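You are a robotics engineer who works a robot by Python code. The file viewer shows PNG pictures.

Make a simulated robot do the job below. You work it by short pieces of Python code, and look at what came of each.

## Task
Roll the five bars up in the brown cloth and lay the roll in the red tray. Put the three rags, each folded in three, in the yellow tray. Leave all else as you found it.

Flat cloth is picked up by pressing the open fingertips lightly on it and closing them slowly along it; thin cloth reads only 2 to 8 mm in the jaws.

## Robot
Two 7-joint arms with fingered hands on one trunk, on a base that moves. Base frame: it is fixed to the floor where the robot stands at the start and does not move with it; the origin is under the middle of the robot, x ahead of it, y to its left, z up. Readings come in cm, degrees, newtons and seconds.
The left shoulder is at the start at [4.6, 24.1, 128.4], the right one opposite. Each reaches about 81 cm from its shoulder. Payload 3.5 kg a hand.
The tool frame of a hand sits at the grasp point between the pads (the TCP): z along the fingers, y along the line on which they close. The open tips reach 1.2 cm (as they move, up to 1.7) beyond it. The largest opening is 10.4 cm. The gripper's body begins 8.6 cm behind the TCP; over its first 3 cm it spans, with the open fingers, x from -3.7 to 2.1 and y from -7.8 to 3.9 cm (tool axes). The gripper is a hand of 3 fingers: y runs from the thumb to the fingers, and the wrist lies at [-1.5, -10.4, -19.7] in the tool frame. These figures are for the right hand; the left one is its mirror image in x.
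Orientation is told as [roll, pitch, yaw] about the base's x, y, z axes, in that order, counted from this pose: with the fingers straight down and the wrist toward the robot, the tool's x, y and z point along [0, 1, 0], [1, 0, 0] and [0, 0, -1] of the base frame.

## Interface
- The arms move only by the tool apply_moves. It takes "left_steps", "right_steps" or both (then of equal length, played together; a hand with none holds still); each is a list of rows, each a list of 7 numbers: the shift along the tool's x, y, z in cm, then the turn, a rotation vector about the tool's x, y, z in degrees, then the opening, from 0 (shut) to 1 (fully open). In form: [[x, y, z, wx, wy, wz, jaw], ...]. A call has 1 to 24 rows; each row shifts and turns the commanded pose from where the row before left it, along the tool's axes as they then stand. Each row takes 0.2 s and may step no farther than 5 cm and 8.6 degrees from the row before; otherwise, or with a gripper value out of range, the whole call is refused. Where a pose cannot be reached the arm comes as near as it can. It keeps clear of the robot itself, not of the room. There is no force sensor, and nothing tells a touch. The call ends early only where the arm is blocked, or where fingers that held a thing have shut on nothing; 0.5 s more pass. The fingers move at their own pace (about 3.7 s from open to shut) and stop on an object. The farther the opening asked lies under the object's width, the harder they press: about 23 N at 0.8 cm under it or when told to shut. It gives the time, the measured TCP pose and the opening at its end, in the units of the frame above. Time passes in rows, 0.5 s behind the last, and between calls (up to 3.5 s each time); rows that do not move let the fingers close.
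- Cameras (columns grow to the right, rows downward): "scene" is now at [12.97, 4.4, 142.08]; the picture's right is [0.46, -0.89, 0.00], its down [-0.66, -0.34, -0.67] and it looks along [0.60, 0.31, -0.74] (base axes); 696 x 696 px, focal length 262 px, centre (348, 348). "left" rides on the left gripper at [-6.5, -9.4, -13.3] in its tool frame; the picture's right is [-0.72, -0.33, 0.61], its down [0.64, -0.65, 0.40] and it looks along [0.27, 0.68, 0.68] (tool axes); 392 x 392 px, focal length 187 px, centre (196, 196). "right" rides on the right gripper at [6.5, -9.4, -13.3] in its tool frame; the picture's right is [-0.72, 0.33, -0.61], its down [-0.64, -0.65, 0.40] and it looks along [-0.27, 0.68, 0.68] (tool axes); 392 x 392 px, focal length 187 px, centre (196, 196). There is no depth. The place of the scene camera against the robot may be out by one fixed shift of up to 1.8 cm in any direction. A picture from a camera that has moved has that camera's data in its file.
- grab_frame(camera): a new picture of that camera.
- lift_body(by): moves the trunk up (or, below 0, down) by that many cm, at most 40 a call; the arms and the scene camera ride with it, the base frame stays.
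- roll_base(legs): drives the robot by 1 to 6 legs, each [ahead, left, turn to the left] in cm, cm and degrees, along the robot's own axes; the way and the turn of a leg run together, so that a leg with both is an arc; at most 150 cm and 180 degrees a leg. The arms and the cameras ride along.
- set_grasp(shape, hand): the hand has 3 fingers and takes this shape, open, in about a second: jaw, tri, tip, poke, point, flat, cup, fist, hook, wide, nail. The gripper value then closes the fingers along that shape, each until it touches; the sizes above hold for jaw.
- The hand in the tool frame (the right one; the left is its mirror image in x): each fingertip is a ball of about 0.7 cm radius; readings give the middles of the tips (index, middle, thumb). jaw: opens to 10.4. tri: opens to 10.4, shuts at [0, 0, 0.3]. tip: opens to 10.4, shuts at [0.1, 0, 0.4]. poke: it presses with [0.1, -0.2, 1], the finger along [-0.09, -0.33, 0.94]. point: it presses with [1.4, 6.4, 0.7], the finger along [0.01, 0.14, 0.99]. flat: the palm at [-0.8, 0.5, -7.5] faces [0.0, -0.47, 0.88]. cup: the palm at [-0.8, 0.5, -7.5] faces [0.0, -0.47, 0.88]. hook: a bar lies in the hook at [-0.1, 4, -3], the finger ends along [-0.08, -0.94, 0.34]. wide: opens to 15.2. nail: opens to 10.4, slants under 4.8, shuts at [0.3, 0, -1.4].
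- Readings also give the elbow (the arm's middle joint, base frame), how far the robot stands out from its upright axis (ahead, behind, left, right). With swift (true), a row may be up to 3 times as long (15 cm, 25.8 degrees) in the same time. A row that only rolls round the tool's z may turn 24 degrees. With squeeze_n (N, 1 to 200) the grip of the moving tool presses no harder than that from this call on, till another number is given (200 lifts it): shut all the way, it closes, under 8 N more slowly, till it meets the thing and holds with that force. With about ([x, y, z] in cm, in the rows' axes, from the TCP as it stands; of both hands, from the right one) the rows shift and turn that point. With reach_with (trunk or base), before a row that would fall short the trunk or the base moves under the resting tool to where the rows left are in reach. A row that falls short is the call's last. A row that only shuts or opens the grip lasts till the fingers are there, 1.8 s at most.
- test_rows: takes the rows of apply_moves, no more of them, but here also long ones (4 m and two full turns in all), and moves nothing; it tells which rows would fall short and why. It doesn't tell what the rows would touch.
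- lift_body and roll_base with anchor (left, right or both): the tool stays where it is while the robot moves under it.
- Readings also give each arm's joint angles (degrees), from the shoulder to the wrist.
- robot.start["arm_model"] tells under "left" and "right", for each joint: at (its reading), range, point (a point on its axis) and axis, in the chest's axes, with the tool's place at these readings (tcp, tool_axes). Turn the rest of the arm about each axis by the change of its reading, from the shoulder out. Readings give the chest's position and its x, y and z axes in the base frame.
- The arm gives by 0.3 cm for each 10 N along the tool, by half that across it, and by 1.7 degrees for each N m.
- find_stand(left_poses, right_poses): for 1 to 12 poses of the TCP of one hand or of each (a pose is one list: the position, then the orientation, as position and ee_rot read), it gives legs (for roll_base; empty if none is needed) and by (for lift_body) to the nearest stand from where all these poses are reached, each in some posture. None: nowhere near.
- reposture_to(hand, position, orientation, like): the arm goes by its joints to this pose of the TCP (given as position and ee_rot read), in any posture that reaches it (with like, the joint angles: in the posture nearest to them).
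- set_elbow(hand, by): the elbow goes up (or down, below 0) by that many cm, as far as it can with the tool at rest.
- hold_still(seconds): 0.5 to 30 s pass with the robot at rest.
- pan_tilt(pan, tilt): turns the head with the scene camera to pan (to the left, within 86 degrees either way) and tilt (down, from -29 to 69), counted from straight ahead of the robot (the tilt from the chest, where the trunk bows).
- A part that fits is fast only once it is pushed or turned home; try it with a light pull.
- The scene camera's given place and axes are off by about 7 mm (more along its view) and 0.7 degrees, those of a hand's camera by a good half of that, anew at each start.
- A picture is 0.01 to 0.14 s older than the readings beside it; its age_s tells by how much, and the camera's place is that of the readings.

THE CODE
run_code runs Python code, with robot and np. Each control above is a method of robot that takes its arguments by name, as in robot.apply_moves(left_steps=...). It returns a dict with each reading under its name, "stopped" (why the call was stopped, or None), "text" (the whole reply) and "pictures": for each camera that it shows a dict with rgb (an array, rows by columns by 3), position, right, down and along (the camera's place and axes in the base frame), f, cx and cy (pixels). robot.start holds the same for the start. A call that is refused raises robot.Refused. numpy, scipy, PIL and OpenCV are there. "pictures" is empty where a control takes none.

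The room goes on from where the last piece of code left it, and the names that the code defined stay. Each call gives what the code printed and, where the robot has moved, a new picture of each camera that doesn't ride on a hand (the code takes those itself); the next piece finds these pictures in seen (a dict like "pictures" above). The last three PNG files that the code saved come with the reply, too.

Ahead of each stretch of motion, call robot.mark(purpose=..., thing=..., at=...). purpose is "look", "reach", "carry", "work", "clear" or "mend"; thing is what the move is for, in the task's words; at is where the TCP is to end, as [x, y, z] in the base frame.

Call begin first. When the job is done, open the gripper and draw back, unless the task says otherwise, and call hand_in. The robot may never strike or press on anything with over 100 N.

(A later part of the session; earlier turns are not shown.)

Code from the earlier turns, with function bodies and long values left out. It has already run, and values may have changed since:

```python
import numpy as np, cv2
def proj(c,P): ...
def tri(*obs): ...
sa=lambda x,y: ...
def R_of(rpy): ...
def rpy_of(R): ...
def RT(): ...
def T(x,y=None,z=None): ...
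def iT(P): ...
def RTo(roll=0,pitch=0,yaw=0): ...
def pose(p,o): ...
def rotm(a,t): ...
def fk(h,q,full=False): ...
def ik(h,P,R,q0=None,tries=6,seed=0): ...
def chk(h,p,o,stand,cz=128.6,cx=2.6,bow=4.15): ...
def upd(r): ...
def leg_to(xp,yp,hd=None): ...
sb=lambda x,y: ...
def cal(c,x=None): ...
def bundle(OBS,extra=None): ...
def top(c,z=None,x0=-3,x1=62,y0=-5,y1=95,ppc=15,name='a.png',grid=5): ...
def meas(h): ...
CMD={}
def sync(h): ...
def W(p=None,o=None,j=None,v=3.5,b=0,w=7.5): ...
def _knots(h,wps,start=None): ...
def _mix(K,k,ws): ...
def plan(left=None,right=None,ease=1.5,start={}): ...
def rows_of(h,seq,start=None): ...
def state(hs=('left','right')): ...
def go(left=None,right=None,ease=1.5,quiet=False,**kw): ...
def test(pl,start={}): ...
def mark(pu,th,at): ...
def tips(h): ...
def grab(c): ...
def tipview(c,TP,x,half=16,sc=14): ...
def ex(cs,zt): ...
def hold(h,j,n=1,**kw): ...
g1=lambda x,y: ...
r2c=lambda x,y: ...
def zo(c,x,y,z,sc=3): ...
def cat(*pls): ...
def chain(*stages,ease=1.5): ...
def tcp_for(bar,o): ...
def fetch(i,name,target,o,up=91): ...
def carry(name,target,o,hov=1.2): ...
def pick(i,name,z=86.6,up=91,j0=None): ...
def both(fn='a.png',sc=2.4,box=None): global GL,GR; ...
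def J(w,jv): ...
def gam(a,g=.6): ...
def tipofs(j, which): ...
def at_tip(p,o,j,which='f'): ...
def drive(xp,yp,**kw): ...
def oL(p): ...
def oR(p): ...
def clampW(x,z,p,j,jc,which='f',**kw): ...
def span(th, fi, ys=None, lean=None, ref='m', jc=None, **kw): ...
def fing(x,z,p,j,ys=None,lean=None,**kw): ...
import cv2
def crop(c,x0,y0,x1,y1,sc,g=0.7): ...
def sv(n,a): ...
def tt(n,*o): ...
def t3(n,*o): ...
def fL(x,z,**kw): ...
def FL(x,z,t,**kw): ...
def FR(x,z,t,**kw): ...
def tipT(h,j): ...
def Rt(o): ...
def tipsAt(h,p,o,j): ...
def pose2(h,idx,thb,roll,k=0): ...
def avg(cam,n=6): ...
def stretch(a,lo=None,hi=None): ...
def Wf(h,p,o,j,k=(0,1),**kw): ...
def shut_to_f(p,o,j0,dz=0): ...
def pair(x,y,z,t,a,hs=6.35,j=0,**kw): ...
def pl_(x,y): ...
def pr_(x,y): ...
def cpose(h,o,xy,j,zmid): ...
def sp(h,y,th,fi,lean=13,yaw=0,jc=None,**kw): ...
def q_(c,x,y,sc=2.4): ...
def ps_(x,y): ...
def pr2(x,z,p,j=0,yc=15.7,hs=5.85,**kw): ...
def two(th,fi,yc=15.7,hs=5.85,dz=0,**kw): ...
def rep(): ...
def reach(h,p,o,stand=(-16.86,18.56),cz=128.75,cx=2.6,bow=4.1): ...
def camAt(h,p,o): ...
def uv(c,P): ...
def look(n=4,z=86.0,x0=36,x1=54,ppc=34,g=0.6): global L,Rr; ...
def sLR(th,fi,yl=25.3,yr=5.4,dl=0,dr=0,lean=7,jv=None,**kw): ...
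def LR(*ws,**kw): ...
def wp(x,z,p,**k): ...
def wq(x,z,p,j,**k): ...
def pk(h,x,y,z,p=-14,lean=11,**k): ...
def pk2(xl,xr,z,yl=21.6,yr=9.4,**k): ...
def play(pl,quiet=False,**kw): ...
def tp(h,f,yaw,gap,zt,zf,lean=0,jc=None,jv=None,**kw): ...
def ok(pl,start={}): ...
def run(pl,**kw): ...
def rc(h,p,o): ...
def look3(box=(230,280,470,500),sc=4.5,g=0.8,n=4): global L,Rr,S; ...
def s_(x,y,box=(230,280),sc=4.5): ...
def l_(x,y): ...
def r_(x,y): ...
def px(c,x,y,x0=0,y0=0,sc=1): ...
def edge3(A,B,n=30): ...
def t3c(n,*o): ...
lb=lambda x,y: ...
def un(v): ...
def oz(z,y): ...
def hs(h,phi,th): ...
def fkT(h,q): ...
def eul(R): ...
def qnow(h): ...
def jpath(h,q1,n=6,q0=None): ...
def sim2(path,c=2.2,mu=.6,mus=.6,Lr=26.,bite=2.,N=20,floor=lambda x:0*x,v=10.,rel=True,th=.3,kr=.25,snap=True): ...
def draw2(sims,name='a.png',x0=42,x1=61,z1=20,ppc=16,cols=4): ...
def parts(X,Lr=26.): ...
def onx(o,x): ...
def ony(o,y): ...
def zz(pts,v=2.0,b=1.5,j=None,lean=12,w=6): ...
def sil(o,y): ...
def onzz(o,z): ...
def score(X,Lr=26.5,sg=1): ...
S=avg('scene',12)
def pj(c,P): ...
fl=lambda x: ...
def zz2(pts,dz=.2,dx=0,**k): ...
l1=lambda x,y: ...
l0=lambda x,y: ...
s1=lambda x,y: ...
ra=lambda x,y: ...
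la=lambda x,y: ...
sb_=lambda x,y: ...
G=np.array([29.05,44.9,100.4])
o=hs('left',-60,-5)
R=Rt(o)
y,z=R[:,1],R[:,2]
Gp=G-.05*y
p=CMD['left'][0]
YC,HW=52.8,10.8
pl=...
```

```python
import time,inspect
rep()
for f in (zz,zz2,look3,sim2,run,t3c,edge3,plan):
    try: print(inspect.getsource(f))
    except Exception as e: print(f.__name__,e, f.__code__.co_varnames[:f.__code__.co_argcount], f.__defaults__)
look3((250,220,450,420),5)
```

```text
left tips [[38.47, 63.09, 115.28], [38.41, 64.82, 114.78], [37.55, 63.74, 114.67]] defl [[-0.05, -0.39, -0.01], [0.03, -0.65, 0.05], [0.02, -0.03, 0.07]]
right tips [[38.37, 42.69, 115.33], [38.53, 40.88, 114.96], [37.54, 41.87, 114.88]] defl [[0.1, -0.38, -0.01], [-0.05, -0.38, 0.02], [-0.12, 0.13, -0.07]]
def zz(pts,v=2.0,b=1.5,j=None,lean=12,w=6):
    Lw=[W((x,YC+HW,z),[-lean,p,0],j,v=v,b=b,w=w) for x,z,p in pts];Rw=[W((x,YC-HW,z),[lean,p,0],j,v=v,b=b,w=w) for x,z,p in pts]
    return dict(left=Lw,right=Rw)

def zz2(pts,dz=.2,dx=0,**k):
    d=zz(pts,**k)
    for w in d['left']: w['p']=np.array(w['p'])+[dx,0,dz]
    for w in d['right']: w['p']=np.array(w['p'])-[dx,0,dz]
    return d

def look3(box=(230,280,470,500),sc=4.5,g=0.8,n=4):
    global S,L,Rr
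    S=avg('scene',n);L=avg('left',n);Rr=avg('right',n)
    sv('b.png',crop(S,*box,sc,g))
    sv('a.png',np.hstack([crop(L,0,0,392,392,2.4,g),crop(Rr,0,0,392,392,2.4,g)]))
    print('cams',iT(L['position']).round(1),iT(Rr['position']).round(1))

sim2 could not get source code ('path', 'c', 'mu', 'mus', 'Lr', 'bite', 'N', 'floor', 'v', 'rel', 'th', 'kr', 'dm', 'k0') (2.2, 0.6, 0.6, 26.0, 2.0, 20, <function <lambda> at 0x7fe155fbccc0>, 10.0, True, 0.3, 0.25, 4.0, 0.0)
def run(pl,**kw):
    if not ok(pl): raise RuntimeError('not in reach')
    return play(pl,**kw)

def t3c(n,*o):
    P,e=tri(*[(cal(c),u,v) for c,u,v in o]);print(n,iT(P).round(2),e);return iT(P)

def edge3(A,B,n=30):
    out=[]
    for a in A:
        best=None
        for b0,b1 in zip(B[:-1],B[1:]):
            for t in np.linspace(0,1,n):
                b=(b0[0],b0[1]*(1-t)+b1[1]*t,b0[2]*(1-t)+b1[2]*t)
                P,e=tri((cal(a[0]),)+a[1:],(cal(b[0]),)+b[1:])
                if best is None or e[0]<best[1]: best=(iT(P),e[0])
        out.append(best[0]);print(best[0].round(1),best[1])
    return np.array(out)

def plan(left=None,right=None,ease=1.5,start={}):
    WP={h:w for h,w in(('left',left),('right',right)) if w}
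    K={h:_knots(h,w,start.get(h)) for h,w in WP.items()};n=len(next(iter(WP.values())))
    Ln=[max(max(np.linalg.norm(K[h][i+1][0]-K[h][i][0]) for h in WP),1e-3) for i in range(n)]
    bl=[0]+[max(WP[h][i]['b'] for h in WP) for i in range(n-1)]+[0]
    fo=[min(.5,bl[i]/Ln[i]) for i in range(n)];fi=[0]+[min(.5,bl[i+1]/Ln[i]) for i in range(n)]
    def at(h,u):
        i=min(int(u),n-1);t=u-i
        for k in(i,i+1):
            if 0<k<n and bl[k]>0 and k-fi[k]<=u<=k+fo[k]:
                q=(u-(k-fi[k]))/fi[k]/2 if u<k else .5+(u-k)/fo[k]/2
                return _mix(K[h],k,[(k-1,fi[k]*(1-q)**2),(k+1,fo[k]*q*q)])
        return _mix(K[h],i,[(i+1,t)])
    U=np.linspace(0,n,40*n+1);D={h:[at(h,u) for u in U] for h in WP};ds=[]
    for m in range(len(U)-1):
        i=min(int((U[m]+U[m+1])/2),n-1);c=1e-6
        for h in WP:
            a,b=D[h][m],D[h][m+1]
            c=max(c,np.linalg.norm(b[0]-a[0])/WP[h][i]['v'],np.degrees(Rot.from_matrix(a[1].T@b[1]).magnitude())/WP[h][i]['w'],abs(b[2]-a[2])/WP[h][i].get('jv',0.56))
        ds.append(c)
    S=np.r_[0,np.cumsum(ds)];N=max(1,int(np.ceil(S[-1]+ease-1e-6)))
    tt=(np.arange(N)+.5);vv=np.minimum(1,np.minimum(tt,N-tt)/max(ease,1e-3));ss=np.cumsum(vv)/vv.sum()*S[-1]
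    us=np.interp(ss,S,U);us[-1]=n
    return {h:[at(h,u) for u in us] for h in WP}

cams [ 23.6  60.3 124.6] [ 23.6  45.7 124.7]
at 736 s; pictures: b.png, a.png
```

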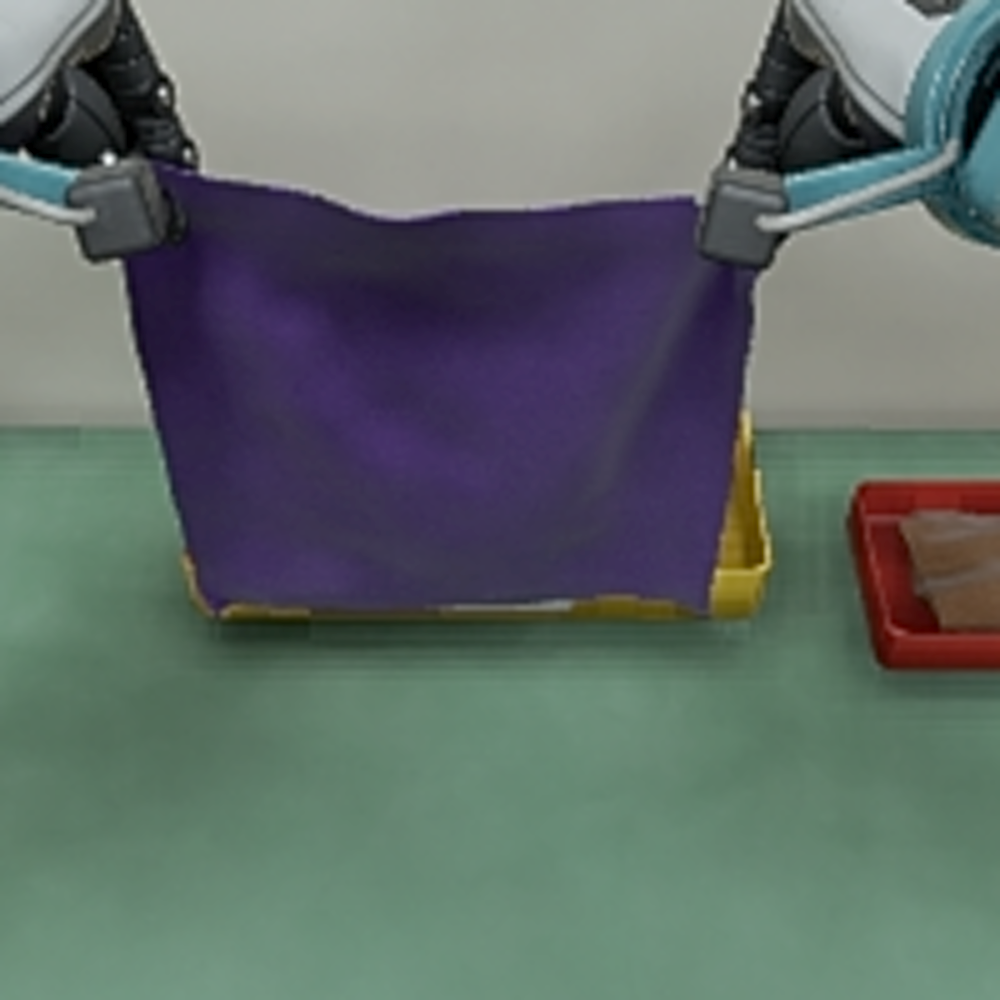

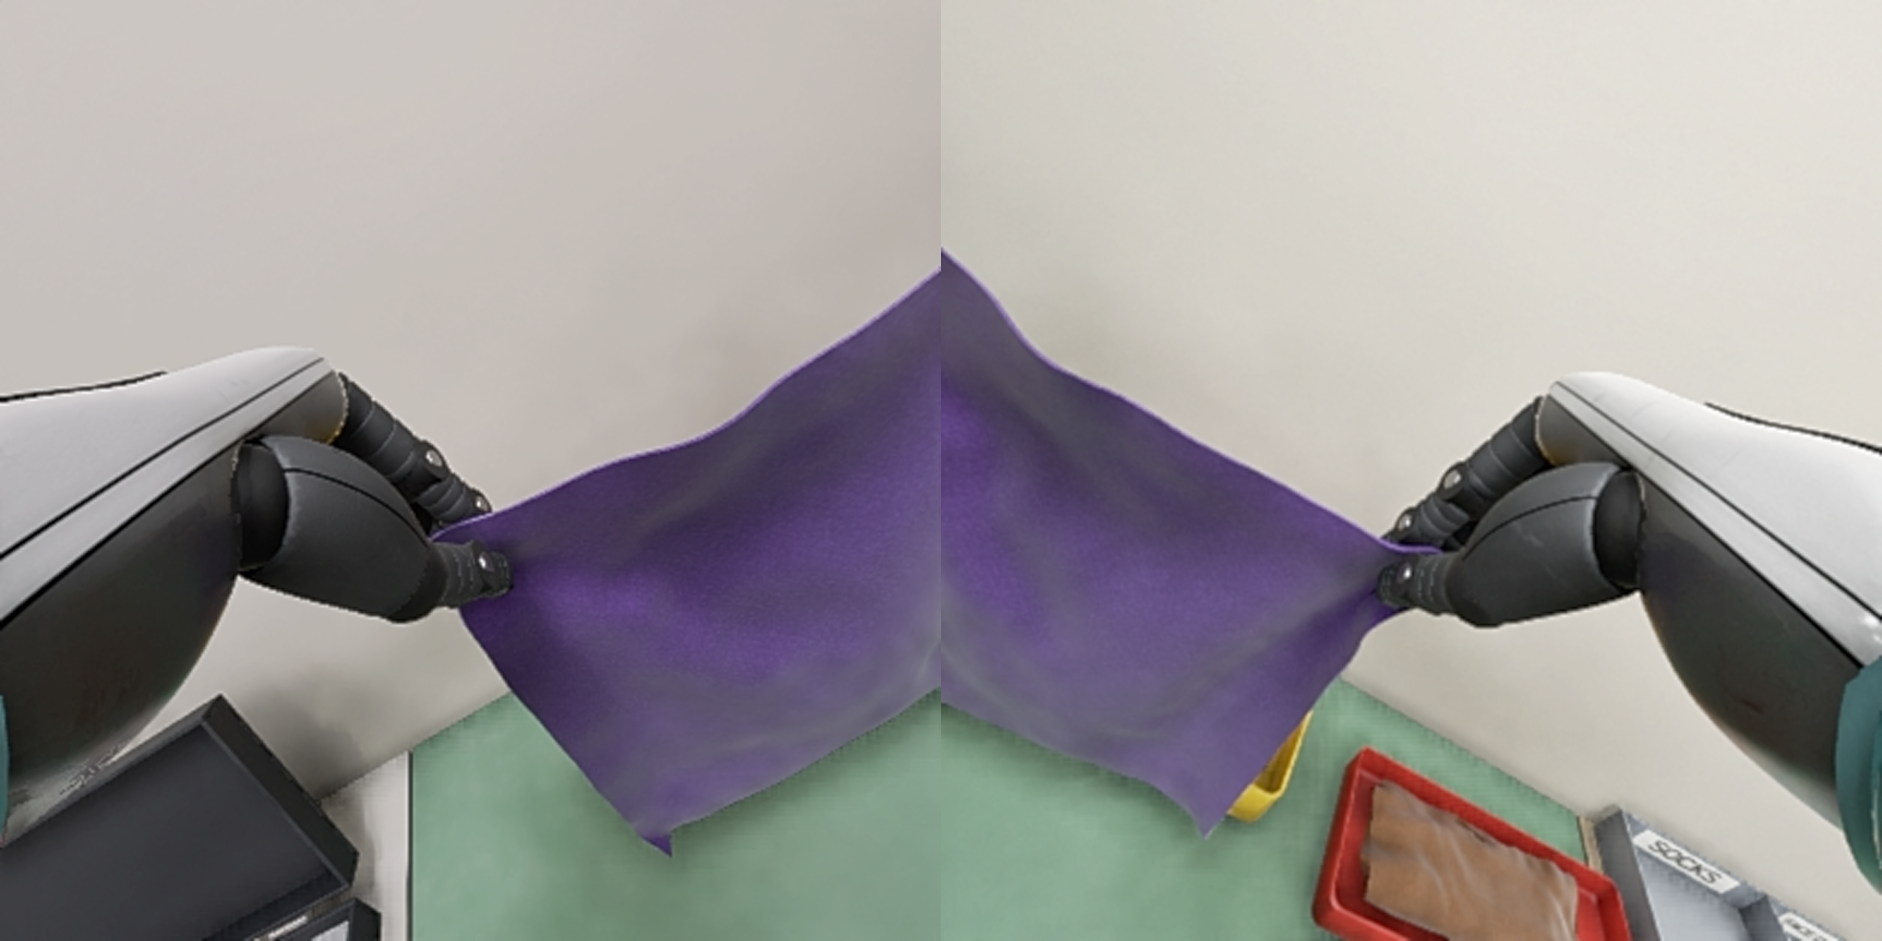

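```python
s_=lambda x,y: px(S,x,y,250,220,5)
t3c('LL',s_(216,616),l_(670,855))
t3c('LR',s_(708,614),r_(1208,838))
A=[l_(720,812),l_(800,775),l_(880,725)]
B=[s_(230,603),s_(350,603),s_(450,604),s_(560,597),s_(660,597)]
edge3(A,B)
A=[r_(1140,780),r_(1060,755),r_(980,720)]
edge3(A,B)
```

```text
LL [37.97 66.1  91.31] [0.06, 0.06]
LR [39.3  40.63 90.02] [0.11, 0.11]
[38.6 62.3 91.6] 0.01
[38.4 57.3 91.8] 0.02
[39.1 52.  91.2] 0.0
[40.3 46.  90.2] 0.04
[39.1 50.6 91.3] 0.03
[38.9 55.3 91.2] 0.02
at 736 s; pictures: none, as the robot has not moved
```

```python
flL=lambda x:np.interp(x,[47.6,48.1,48.6,49.3,51,53,55.3,56,56.8,58.4],[0,.3,.6,1.4,2.0,2.8,3.7,3.4,2.0,2.0])
flR=lambda x:np.interp(x,[46.4,47.2,48.5,51,53,55.0,55.7,56.5,58.4],[0,.9,1.3,1.8,2.3,2.8,2.6,1.9,2.0])
def toh(P): return [(x,z-84.7,p) for x,z,p in P]
P1=[(46,111,-15),(46,109.4,-15),(51,108,-18),(53.2,106.5,-20),(54.6,103.5,-24),(54,101.5,-22),(51.3,98.3,-18),(47.3,95,-10),(47.6,93.2,-12),(50.5,91.5,-16),(53,90.2,-21)]
sims=[];t=time.time()
for nm,f in (('L',flL),('R',flR)):
  for c in (1.6,2.0):
    for mu in (.5,.9):
        o=sim2(toh(P1),c=c,mu=mu,mus=.5,Lr=26.7,bite=2.0,floor=f,v=7)
        print(nm,c,mu,parts(o[-1],26.7),score(o[-1],26.7),o[-1][[0,-1]].round(1).tolist())
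        sims.append((f'{nm} c{c} mu{mu}',o))
print(time.time()-t)
draw2(sims,z1=28)
```

```text
L 1.6 0.5 ([6.7, 12.0, 8.0], [48.3, 42.0, 52.1, 45.8], np.float64(3.8)) 2.31 [[48.3, 1.4], [45.8, 0.1]]
L 1.6 0.9 ([6.7, 12.0, 8.0], [47.4, 41.6, 52.3, 46.1], np.float64(3.9)) 2.77 [[47.4, 0.9], [46.1, 0.1]]
L 2.0 0.5 ([4.0, 14.7, 8.0], [41.4, 39.1, 52.2, 46.1], np.float64(4.0)) 4.69 [[41.4, 3.4], [46.1, 0.1]]
L 2.0 0.9 ([4.0, 16.0, 6.7], [42.2, 39.1, 52.2, 46.2], np.float64(4.0)) 4.52 [[42.2, 2.5], [46.2, 0.1]]
R 1.6 0.5 ([2.7, 14.7, 9.3], [43.5, 40.9, 53.6, 45.4], np.float64(3.7)) 4.11 [[43.5, 1.0], [45.4, 0.1]]
R 1.6 0.9 ([2.7, 14.7, 9.3], [42.6, 40.8, 53.8, 45.6], np.float64(3.8)) 4.33 [[42.6, 3.2], [45.6, 0.1]]
R 2.0 0.5 ([17.4, 9.3], [37.0, 53.3, 45.6], np.float64(4.1)) 5.32 [[37.0, 0.1], [45.6, 0.1]]
R 2.0 0.9 ([17.4, 9.3], [37.5, 53.7, 45.8], np.float64(4.2)) 5.26 [[37.5, 0.1], [45.8, 0.1]]
10.602345705032349
at 736 s; pictures: a.png
```

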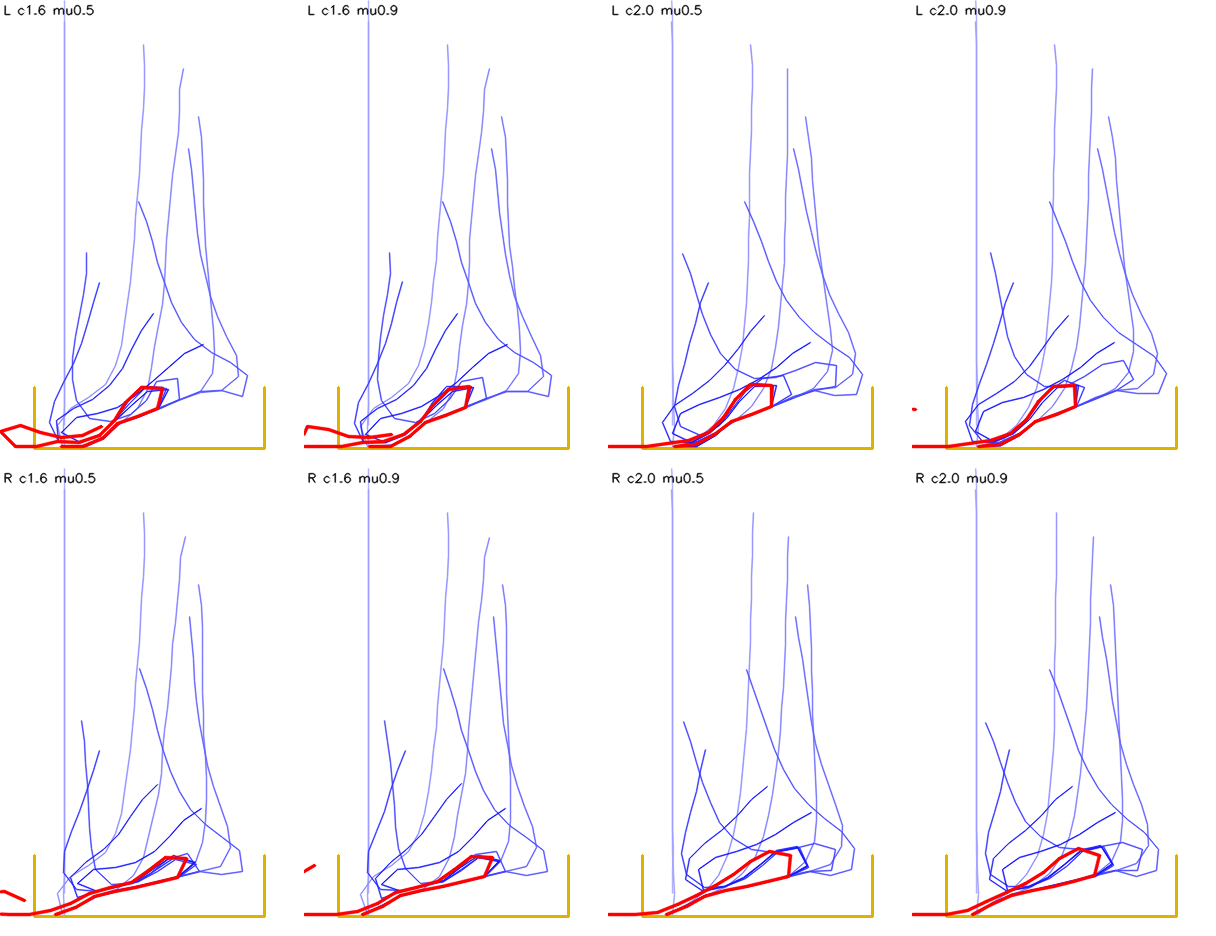

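```python
PG=[(46.3,110.9,-15),(46.1,109.6,-15),(51.3,108.7,-18),(53.5,107.2,-20),(55,103.5,-24),(54.5,100.8,-22),(52,97.3,-18),(48.5,94.3,-10),(48.9,92.3,-12),(52,90,-16),(54.6,87.8,-21)]
f0=lambda x:0*x
sims=[]
for c in (1.4,1.7,2.0):
  for mu,mus in ((.6,.3),(.6,.6),(1,.6),(1,1)):
        o=sim2(toh(PG),c=c,mu=mu,mus=mus,Lr=26.7,bite=1.6,floor=f0,v=7)
        print(c,mu,mus,parts(o[-1],26.7),score(o[-1],26.7))
        sims.append((f'c{c} mu{mu} {mus}',o))
draw2(sims,z1=18)
import os;print(os.cpu_count())
```

```text
1.4 0.6 0.3 ([9.3, 8.0, 9.3], [57.6, 48.7, 56.7, 47.3], np.float64(1.3)) 0.62
1.4 0.6 0.6 ([9.3, 8.0, 9.3], [57.6, 48.8, 56.7, 47.3], np.float64(1.3)) 0.64
1.4 1 0.6 ([9.3, 8.0, 9.3], [57.6, 49.2, 56.3, 46.9], np.float64(1.7)) 0.86
1.4 1 1 ([9.3, 8.0, 9.3], [57.4, 49.6, 56.3, 46.9], np.float64(1.7)) 0.92
1.7 0.6 0.3 ([8.0, 9.3, 9.3], [54.4, 47.4, 56.4, 47.0], np.float64(1.7)) 1.04
1.7 0.6 0.6 ([8.0, 9.3, 9.3], [56.0, 48.3, 56.4, 47.0], np.float64(1.8)) 0.58
1.7 1 0.6 ([8.0, 9.3, 9.3], [56.2, 48.6, 56.1, 46.8], np.float64(1.8)) 0.64
1.7 1 1 ([8.0, 9.3, 9.3], [55.6, 48.0, 56.1, 46.8], np.float64(1.7)) 0.8
2.0 0.6 0.3 ([16.0, 10.7], [42.3, 57.4, 47.0], np.float64(2.0)) 4.87
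2.0 0.6 0.6 ([6.7, 9.3, 10.7], [55.0, 48.5, 56.4, 47.0], np.float64(2.1)) 1.27
2.0 1 0.6 ([6.7, 9.3, 10.7], [54.4, 48.0, 56.4, 46.8], np.float64(2.2)) 1.47
2.0 1 1 ([8.0, 8.0, 10.7], [56.0, 48.8, 56.5, 46.8], np.float64(2.1)) 1.13
2
at 736 s; pictures: a.png
```

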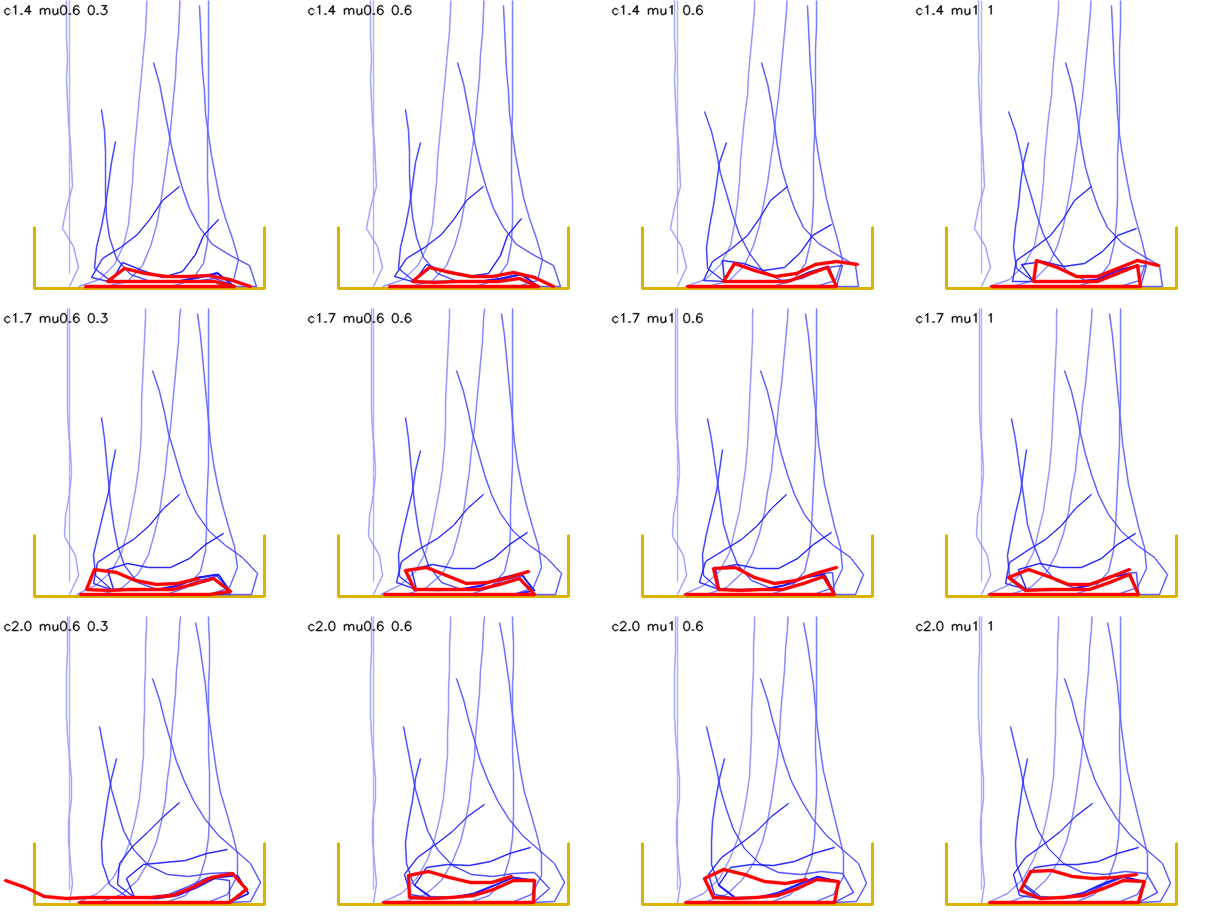

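```python
def ev(P,sg=1,cs=((1.45,.5),(1.7,.8)),show=None,v=7):
    r=[]
    for nm,f in (('L',flL),('R',flR)):
        for c,mus in cs:
            o=sim2(toh(P),c=c,mu=.6,mus=mus,Lr=26.7,bite=2.0,floor=f,v=v)
            r.append(score(o[-1],26.7,sg))
            if show is not None:
                print(nm,c,mus,parts(o[-1],26.7),r[-1]);show.append((f'{nm} c{c} {mus}',o))
    return r
sims=[]
P2=[(46.6,112,-15),(46.6,110.6,-15),(51.3,109.7,-18),(53.7,108.2,-20),(55.5,104.8,-24),(55.3,102,-22),(53,98.8,-18),(49.2,95.3,-10),(49.6,93.5,-12),(52.3,91.6,-16),(54.6,90.3,-21)]
ev(P2,show=sims)
P3=[(47.5,112.5,-15),(47.5,111.0,-15),(51.8,110,-18),(54.2,108.3,-20),(56,104.8,-24),(56,102,-24),(54,98.8,-18),(50.2,95.5,-10),(50.4,93.7,-12),(53,91.8,-16),(55.2,90.3,-21)]
ev(P3,show=sims)
PB=[(56.3,114,-22),(56.3,112.2,-22),(52.5,110.8,-18),(50,108.2,-15),(48.3,104,-12),(48.6,101.6,-12),(51,98.6,-15),(55,96.8,-22),(54.8,94.8,-22),(52,92.2,-18),(49.8,89.8,-10)]
ev(PB,sg=-1,show=sims)
draw2(sims,z1=18)
```

```text
L 1.45 0.5 ([14.7, 12.0], [45.0, 58.4, 47.8], np.float64(4.0)) 4.53
L 1.7 0.8 ([14.7, 12.0], [44.9, 58.3, 47.8], np.float64(4.0)) 4.54
R 1.45 0.5 ([6.7, 9.3, 10.7], [55.8, 49.2, 57.3, 46.9], np.float64(3.6)) 1.59
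R 1.7 0.8 ([16.0, 10.7], [42.4, 57.2, 46.9], np.float64(3.7)) 4.77
L 1.45 0.5 ([4.0, 10.7, 12.0], [51.3, 48.6, 58.7, 48.4], np.float64(3.9)) 3.51
L 1.7 0.8 ([14.7, 12.0], [44.5, 58.3, 48.4], np.float64(3.9)) 4.59
R 1.45 0.5 ([6.7, 9.3, 10.7], [56.7, 50.1, 58.3, 47.9], np.float64(3.6)) 1.58
R 1.7 0.8 ([1.3, 14.7, 10.7], [45.6, 45.1, 58.0, 47.7], np.float64(3.9)) 4.44
L 1.45 0.5 ([10.7, 16.0], [51.5, 42.5, 57.2], np.float64(3.7)) 5.23
L 1.7 0.8 ([10.7, 16.0], [52.4, 42.7, 57.3], np.float64(3.7)) 5.11
R 1.45 0.5 ([8.0, 9.3, 9.3], [47.8, 55.4, 47.6, 56.7], np.float64(3.9)) 0.91
R 1.7 0.8 ([8.0, 8.0, 10.7], [47.2, 54.6, 46.8, 56.7], np.float64(4.2)) 1.14
at 736 s; pictures: a.png
```

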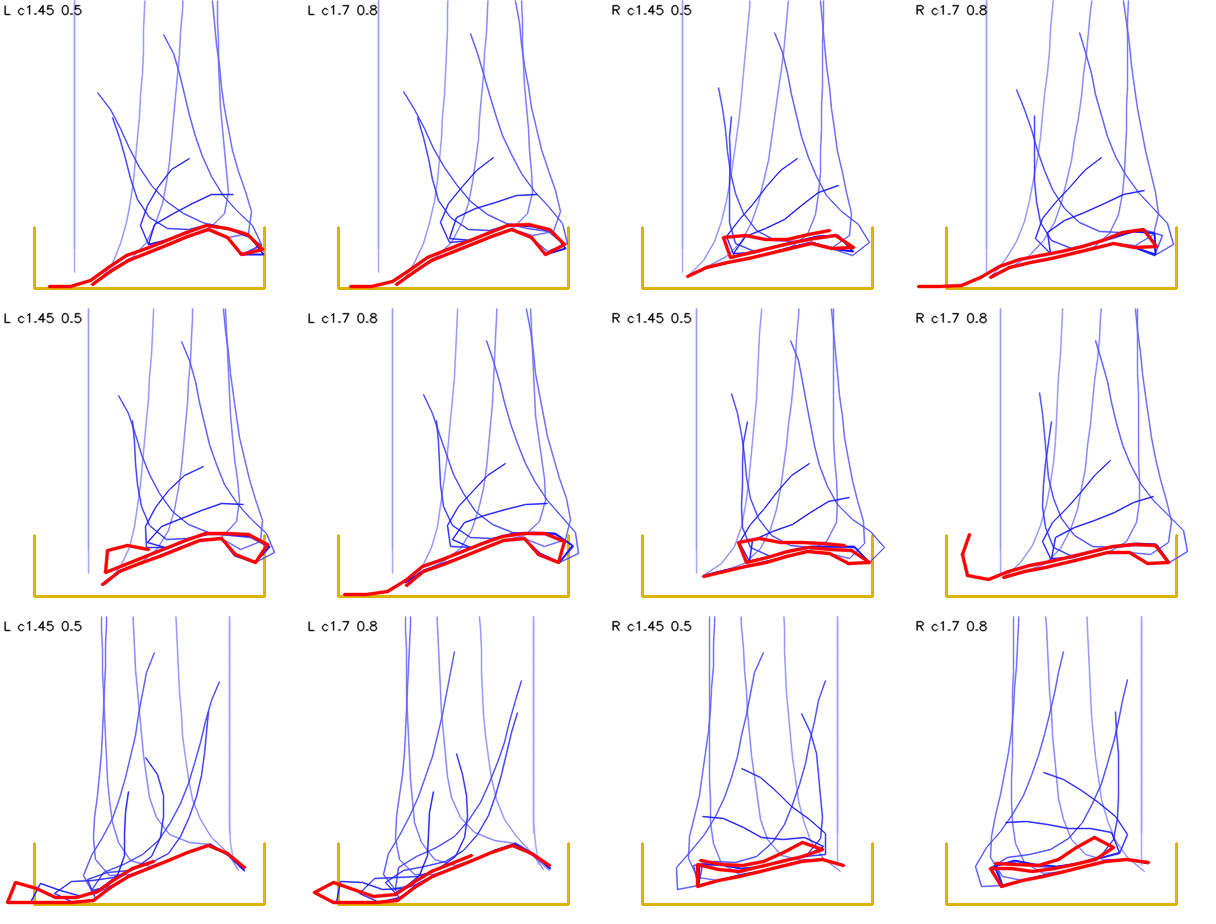

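```python
from scipy.spatial import cKDTree
NS=21;LR=26.7;ll=LR/(NS-1);G=981.
def zshape(xa,xb,xc,xd,z0,gap=.9):
    P=np.array([[xa,z0],[xb,z0],[xb,z0+gap],[xc,z0+gap],[xc,z0+2*gap],[xd,z0+2*gap]])
    s=np.r_[0,np.cumsum(np.linalg.norm(np.diff(P,axis=0),axis=1))];u=np.linspace(0,s[-1],NS)
    return np.c_[np.interp(u,s,P[:,0]),np.interp(u,s,P[:,1])]
def msim(X0,cs,mus,paths=None,Tend=1.5,v=7,bite=2.0,th=.3,mu=.6,dm=4.,rel=True,dt=5e-4):
    # X0: B x S x NS x 2 ; the last strip's node 0 is the held edge
    X=X0.copy();B,Sn=X.shape[:2];V=np.zeros_like(X);kb=(np.array(cs)**3*G/ll/ll)[:,None,None];ks=6e5;kc=2e5
    n=B*Sn*NS;sid=np.repeat(np.arange(B*Sn),NS);bid=sid//Sn;loc=np.tile(np.arange(NS),B*Sn);mus=np.array(mus)
    segs=np.where(loc<NS-1)[0];snaps=[[] for _ in range(B)]
    if paths is not None:
        PP=[np.array(p,float) for p in paths];TT=[np.r_[0,np.cumsum(np.maximum(.15,np.linalg.norm(np.diff(p[:,:2],axis=0),axis=1)/v))] for p in PP]
        tr=np.array([t[-1]+.5 for t in TT]);Tend=tr.max()+Tend;ts=np.arange(int(Tend/dt)+2)*dt
        TR=np.array([[np.interp(ts,t,p[:,k]) for k in range(3)] for p,t in zip(PP,TT)])
        a=np.radians(-TR[:,2]);D=np.stack([np.sin(a),-np.cos(a)],-1);C=np.stack([TR[:,0],TR[:,1]-84.3],-1)
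        H0=C-D*(bite-.4);H1=H0+D*ll
        stp=[set((t/dt).astype(int)) for t in TT]
        X[:,-1,0]=H0[:,0];X[:,-1,1]=H1[:,0]
        for i in range(2,NS): X[:,-1,i]=X[:,-1,i-1]+[0,-ll]
    Xf=X.reshape(n,2);Vf=V.reshape(n,2)
    for it in range(int(Tend/dt)):
        if it%20==0:
            Q=np.c_[Xf,bid*100.];M=(Q[segs]+Q[segs+1])/2
            pr=cKDTree(Q).sparse_distance_matrix(cKDTree(M),ll*.5+th+.45,output_type='ndarray');I=pr['i'];J=segs[pr['j']]
            k=~((sid[I]==sid[J])&(I-J>=-1)&(I-J<=2));I=I[k];J=J[k];mc=mus[bid[I]]
        E=X[:,:,1:]-X[:,:,:-1];Ln=np.sqrt((E*E).sum(-1));U=E/Ln[...,None];dV=V[:,:,1:]-V[:,:,:-1]
        Nn=np.stack([-U[...,1],U[...,0]],-1)
        fs=(ks*(Ln-ll)+200*(dV*U).sum(-1))[...,None]*U
        ang=np.arctan2(U[:,:,:-1,0]*U[:,:,1:,1]-U[:,:,:-1,1]*U[:,:,1:,0],(U[:,:,:-1]*U[:,:,1:]).sum(-1))
        om=(dV*Nn).sum(-1)/Ln;tq=kb*(ang+.004*(om[:,:,1:]-om[:,:,:-1]))
        ms=np.zeros(Ln.shape);ms[:,:,:-1]+=tq;ms[:,:,1:]-=tq
        fs-=(ms/Ln)[...,None]*Nn
        F=-dm*V;F[...,1]-=G;F[:,:,:-1]+=fs;F[:,:,1:]-=fs;Ff=F.reshape(n,2)
        e=Xf[J+1]-Xf[J];d=Xf[I]-Xf[J];t=np.clip((d*e).sum(1)/(e*e).sum(1),0,1);d-=t[:,None]*e;dd=np.sqrt((d*d).sum(1));k=dd<th
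        i=I[k];j=J[k];t=t[k];nn=d[k]/np.maximum(dd[k],1e-6)[:,None]
        rv=lambda:Vf[i]-Vf[j]*(1-t)[:,None]-Vf[j+1]*t[:,None]
        def add(A,f):
            for q in(0,1): A[:,q]+=np.bincount(np.r_[i,j,j+1],np.r_[f[:,q],-f[:,q]*(1-t),-f[:,q]*t],n)
        fn=np.maximum(0,kc*(th-dd[k])-100*(rv()*nn).sum(1));add(Ff,fn[:,None]*nn)
        pf=th/2-Xf[:,1];ff=np.where(pf>0,np.maximum(0,kc*pf-200*Vf[:,1]),0);Ff[:,1]+=ff
        for xw in(43.9,58.7):
            dw=np.c_[Xf[:,0]-xw,np.maximum(0,Xf[:,1]-3.5)];r=np.sqrt((dw*dw).sum(1))+1e-9;Ff+=(np.maximum(0,.4-r)*kc/r)[:,None]*dw
            dq=np.array([xw,3.5])-Xf[segs];es=Xf[segs+1]-Xf[segs];tt=np.clip((dq*es).sum(1)/(es*es).sum(1),0,1);dq=tt[:,None]*es-dq;r=np.sqrt((dq*dq).sum(1))+1e-9
            fw=(np.maximum(0,.4-r)*kc*.5/r)[:,None]*dq;Ff[segs]+=fw*(1-tt)[:,None];Ff[segs+1]+=fw*tt[:,None]
        Vf+=Ff*dt
        tg=np.c_[-nn[:,1],nn[:,0]];lim=mc[k]*fn*dt;acc=np.zeros(len(i));af=np.zeros(n)
        for _ in range(2):
            nw=np.clip(acc-.25*(rv()*tg).sum(1),-lim,lim);add(Vf,(nw-acc)[:,None]*tg);acc=nw
            nw=np.clip(af-Vf[:,0],-mu*ff*dt,mu*ff*dt);Vf[:,0]+=nw-af;af=nw
        Xf+=Vf*dt
        if paths is not None:
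            hd=(it*dt<tr)|(not rel)
            X[hd,-1,0]=H0[hd,it];X[hd,-1,1]=H1[hd,it];V[hd,-1,:2]=0
            for b in range(B):
                if it in stp[b]: snaps[b].append(X[b,-1].copy())
    return X,snaps
def draw3(X,snaps,labs,name='a.png',x0=41,x1=61,z1=14,ppc=20,cols=4):
    ims=[]
    for b in range(len(X)):
        im=np.full((z1*ppc+10,(x1-x0)*ppc,3),255,np.uint8);P=lambda X:np.round(np.c_[(X[:,0]-x0)*ppc,(z1-X[:,1])*ppc]).astype(np.int32)
        cv2.polylines(im,[P(np.array([[44.1,3.8],[44.1,0],[58.5,0],[58.5,3.8]]))],False,(220,180,0),2)
        for s in snaps[b]: cv2.polylines(im,[P(s)],False,(170,170,255),1,cv2.LINE_AA)
        for s,c in zip(X[b],[(120,120,120),(255,120,150),(110,0,170)]): cv2.polylines(im,[P(s)],False,c,2,cv2.LINE_AA)
        cv2.putText(im,labs[b],(3,14),0,.45,(0,0,0),1,cv2.LINE_AA);ims.append(im)
    while len(ims)%cols: ims.append(ims[0]*0+255)
    sv(name,np.vstack([np.hstack(ims[i:i+cols]) for i in range(0,len(ims),cols)]))
g0=zshape(48.1,56.4,49.3,58.2,.2)
X0=np.array([[g0,zshape(57,48.6,56,48.0,2.5)]]*4+[[g0,zshape(57,48.2,55.4,46.6,2.5)]]*4)
t=time.time();cs=[1.3,1.5,1.7,1.9]*2
XS,sn=msim(X0,cs,[.7]*8,Tend=2,dm=10);print(time.time()-t)
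draw3(XS,sn,[str(c) for c in cs])
```

```text
3.0542256832122803
at 736 s; pictures: a.png
```

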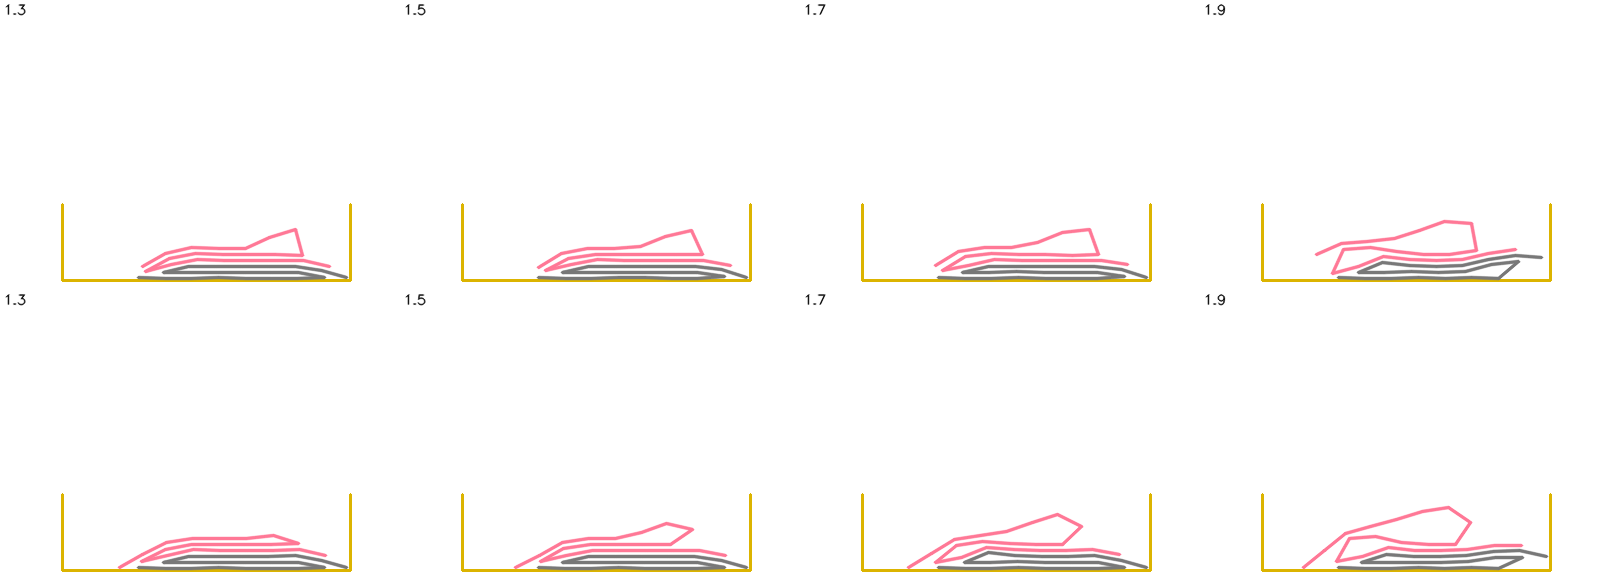

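```python
cs0=[1.75,2.0,1.75,2.0]
X0=np.array([[g0,zshape(57,48.6,56.3,48.0,2.5)]]*2+[[g0,zshape(57,48.2,55.8,46.6,2.5)]]*2)
XS,_=msim(X0,cs0,[.7]*4,Tend=2,dm=10)
def evs(PL,sgs,mus=(.8,.8,.5,.5),show=True,v=7,**k):
    X0=np.concatenate([np.concatenate([XS,XS[:,:1]],1)]*len(PL))
    X,sn=msim(X0,cs0*len(PL),list(mus)*len(PL),[p for p in PL for _ in range(4)],v=v,**k)
    sc=np.array([score(X[b,-1],LR,sgs[b//4]) for b in range(len(X))])
    if show:
        for b in range(len(X)): print(b//4,cs0[b%4],parts(X[b,-1],LR),sc[b],score(X[b,1][::-1],LR,-1))
        draw3(X,sn,[f'{b//4} c{cs0[b%4]} s{sc[b]}' for b in range(len(X))])
    return sc.reshape(-1,4)
t=time.time()
evs([P1,P2,P3,PB],[1,1,1,-1]);print(time.time()-t)
```

```text
0 1.75 ([4.0, 12.0, 10.7], [48.1, 44.3, 54.3, 44.4], np.float64(3.6)) 2.91 0.75
0 2.0 ([2.7, 13.4, 10.7], [44.3, 44.3, 55.2, 45.1], np.float64(4.3)) 3.95 0.76
0 1.75 ([4.0, 12.0, 10.7], [48.0, 44.3, 54.9, 45.0], np.float64(3.6)) 3.11 0.75
0 2.0 ([2.7, 13.4, 10.7], [44.3, 44.3, 55.2, 45.2], np.float64(4.3)) 3.94 0.83
1 1.75 ([5.3, 8.0, 13.4], [54.3, 50.4, 58.2, 45.5], np.float64(3.6)) 3.45 0.72
1 2.0 ([13.4, 13.4], [45.5, 58.2, 46.2], np.float64(2.8)) 4.71 0.75
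1 1.75 ([4.0, 9.3, 13.4], [54.1, 50.4, 58.3, 46.3], np.float64(3.6)) 3.34 0.74
1 2.0 ([13.4, 13.4], [45.3, 58.1, 46.1], np.float64(2.8)) 4.71 0.75
2 1.75 ([5.3, 8.0, 13.4], [54.7, 50.4, 58.3, 46.3], np.float64(3.4)) 3.23 0.72
2 2.0 ([13.4, 13.4], [46.7, 58.3, 45.8], np.float64(2.7)) 4.79 0.85
2 1.75 ([5.3, 9.3, 12.0], [54.9, 50.4, 58.3, 46.8], np.float64(3.5)) 3.07 0.78
2 2.0 ([12.0, 14.7], [47.5, 58.3, 44.3], np.float64(3.1)) 5.03 1.81
3 1.75 ([6.7, 9.3, 10.7], [48.5, 54.6, 45.6, 55.9], np.float64(3.5)) 1.85 0.75
3 2.0 ([13.4, 13.4], [56.4, 44.3, 57.0], np.float64(2.4)) 4.81 0.72
3 1.75 ([12.0, 14.7], [56.1, 44.3, 57.7], np.float64(2.2)) 4.91 0.73
3 2.0 ([12.0, 14.7], [55.8, 44.3, 57.9], np.float64(2.3)) 4.95 0.75
21.58623719215393
at 736 s; pictures: a.png
```

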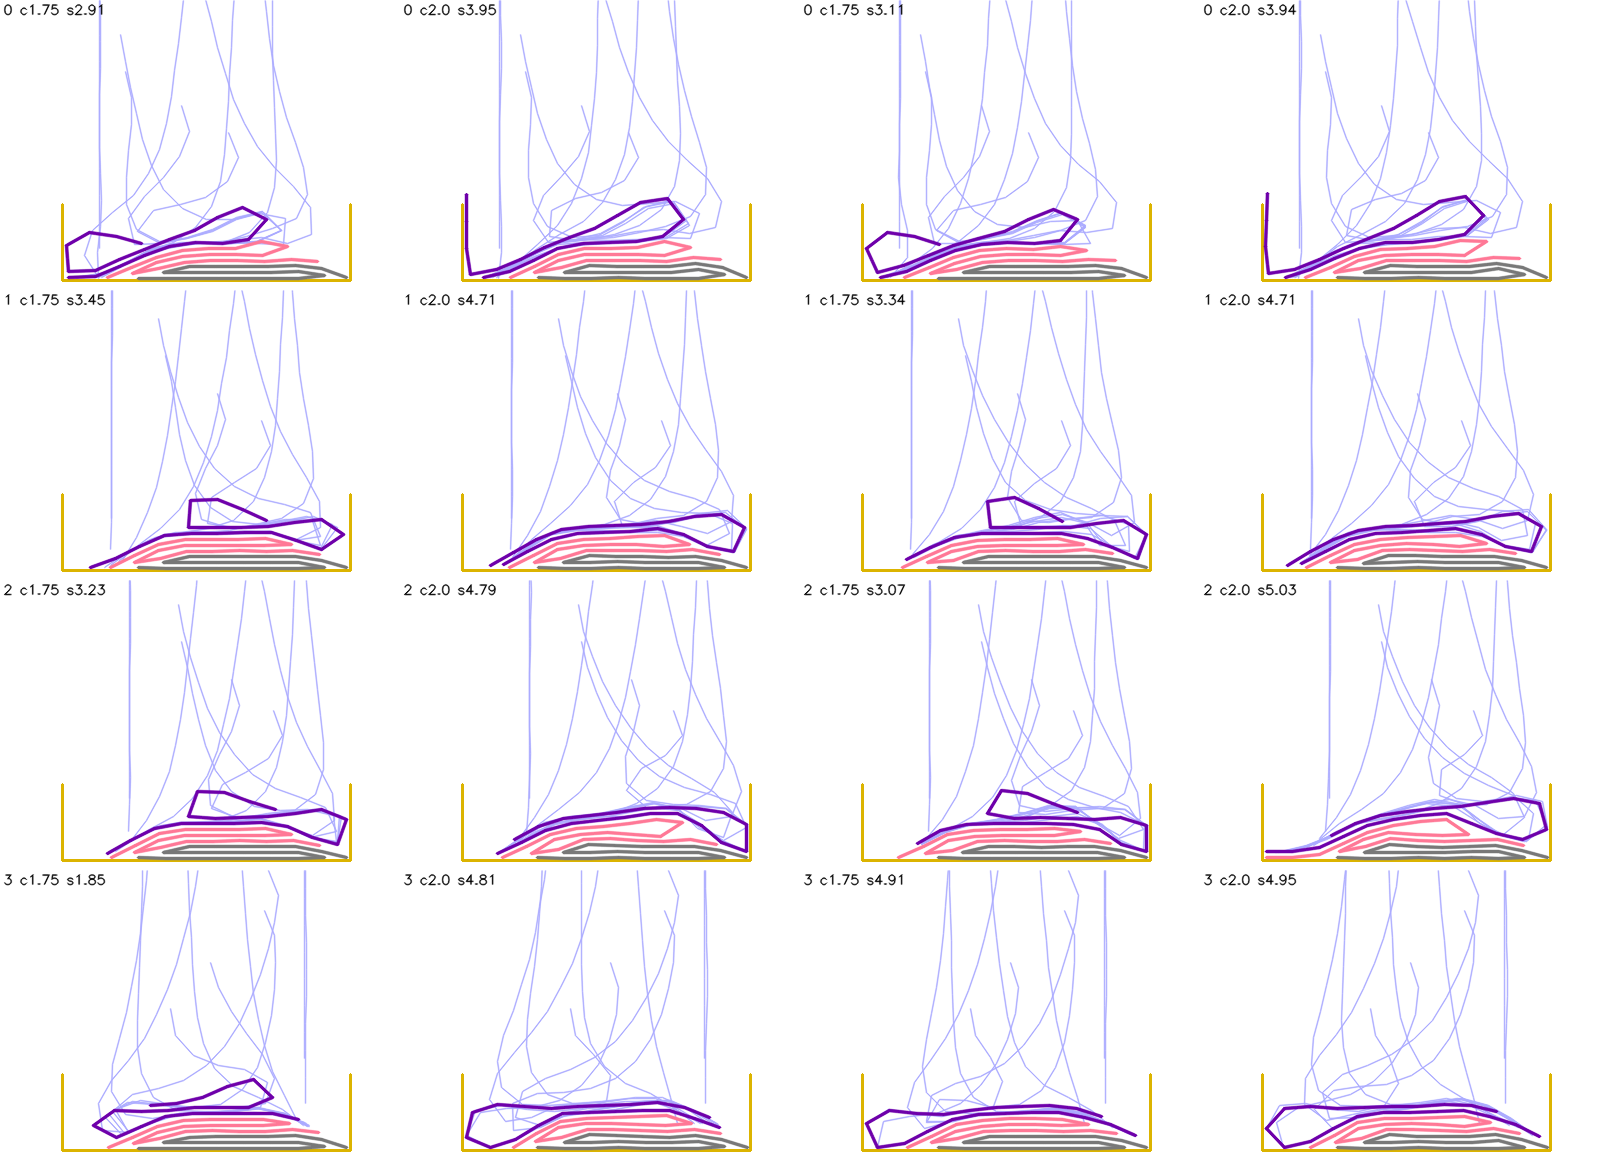

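```python
src=inspect.getsource(msim).replace("X[hd,-1,0]=H0[hd,it];X[hd,-1,1]=H1[hd,it];V[hd,-1,:2]=0",
"X[hd,-1,1]=H1[hd,it];V[hd,-1,1]=0;V[hd,-1,0]+=(H0[hd,it]-X[hd,-1,0])*(kh*kb[hd,0,:]/ll/ll*dt)").replace("dt=5e-4)","dt=5e-4,kh=0.)")
exec(src)
cs=[1.5,1.7,1.9,2.1]
XX=[];SN=[];LB=[]
for kh in (0,.15,.5):
    X,sn=msim(np.zeros((4,1,NS,2)),cs,[.7]*4,[PG]*4,kh=kh,bite=1.7)
    for b in range(4): print(kh,cs[b],parts(X[b,-1],LR),score(X[b,-1],LR));XX.append(X[b]);SN.append(sn[b]);LB.append(f'{kh} {cs[b]}')
draw3(XX,SN,LB)
```

```text
0 1.5 ([8.0, 9.3, 9.3], [55.5, 47.8, 56.0, 46.7], np.float64(1.7)) 0.85
0 1.7 ([8.0, 9.3, 9.3], [55.5, 48.0, 56.1, 46.8], np.float64(1.7)) 0.8
0 1.9 ([8.0, 9.3, 9.3], [55.4, 48.1, 57.2, 48.1], np.float64(2.0)) 0.89
0 2.1 ([6.7, 10.7, 9.3], [55.5, 49.0, 57.1, 47.7], np.float64(2.3)) 1.21
0.15 1.5 ([9.3, 8.0, 9.3], [56.8, 48.9, 56.1, 46.7], np.float64(1.7)) 0.72
0.15 1.7 ([8.0, 9.3, 9.3], [55.7, 48.1, 56.1, 46.8], np.float64(1.7)) 0.8
0.15 1.9 ([8.0, 9.3, 9.3], [55.4, 48.2, 57.2, 48.1], np.float64(2.0)) 0.88
0.15 2.1 ([8.0, 9.3, 9.3], [55.4, 48.9, 57.1, 47.8], np.float64(2.3)) 1.2
0.5 1.5 ([9.3, 8.0, 9.3], [57.2, 48.7, 56.1, 46.8], np.float64(1.6)) 0.85
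0.5 1.7 ([8.0, 9.3, 9.3], [56.4, 48.7, 56.1, 46.8], np.float64(1.8)) 0.69
0.5 1.9 ([8.0, 9.3, 9.3], [55.5, 48.2, 57.1, 47.9], np.float64(2.0)) 0.89
0.5 2.1 ([6.7, 10.7, 9.3], [55.4, 48.9, 57.1, 47.8], np.float64(2.3)) 1.2
at 736 s; pictures: a.png
```

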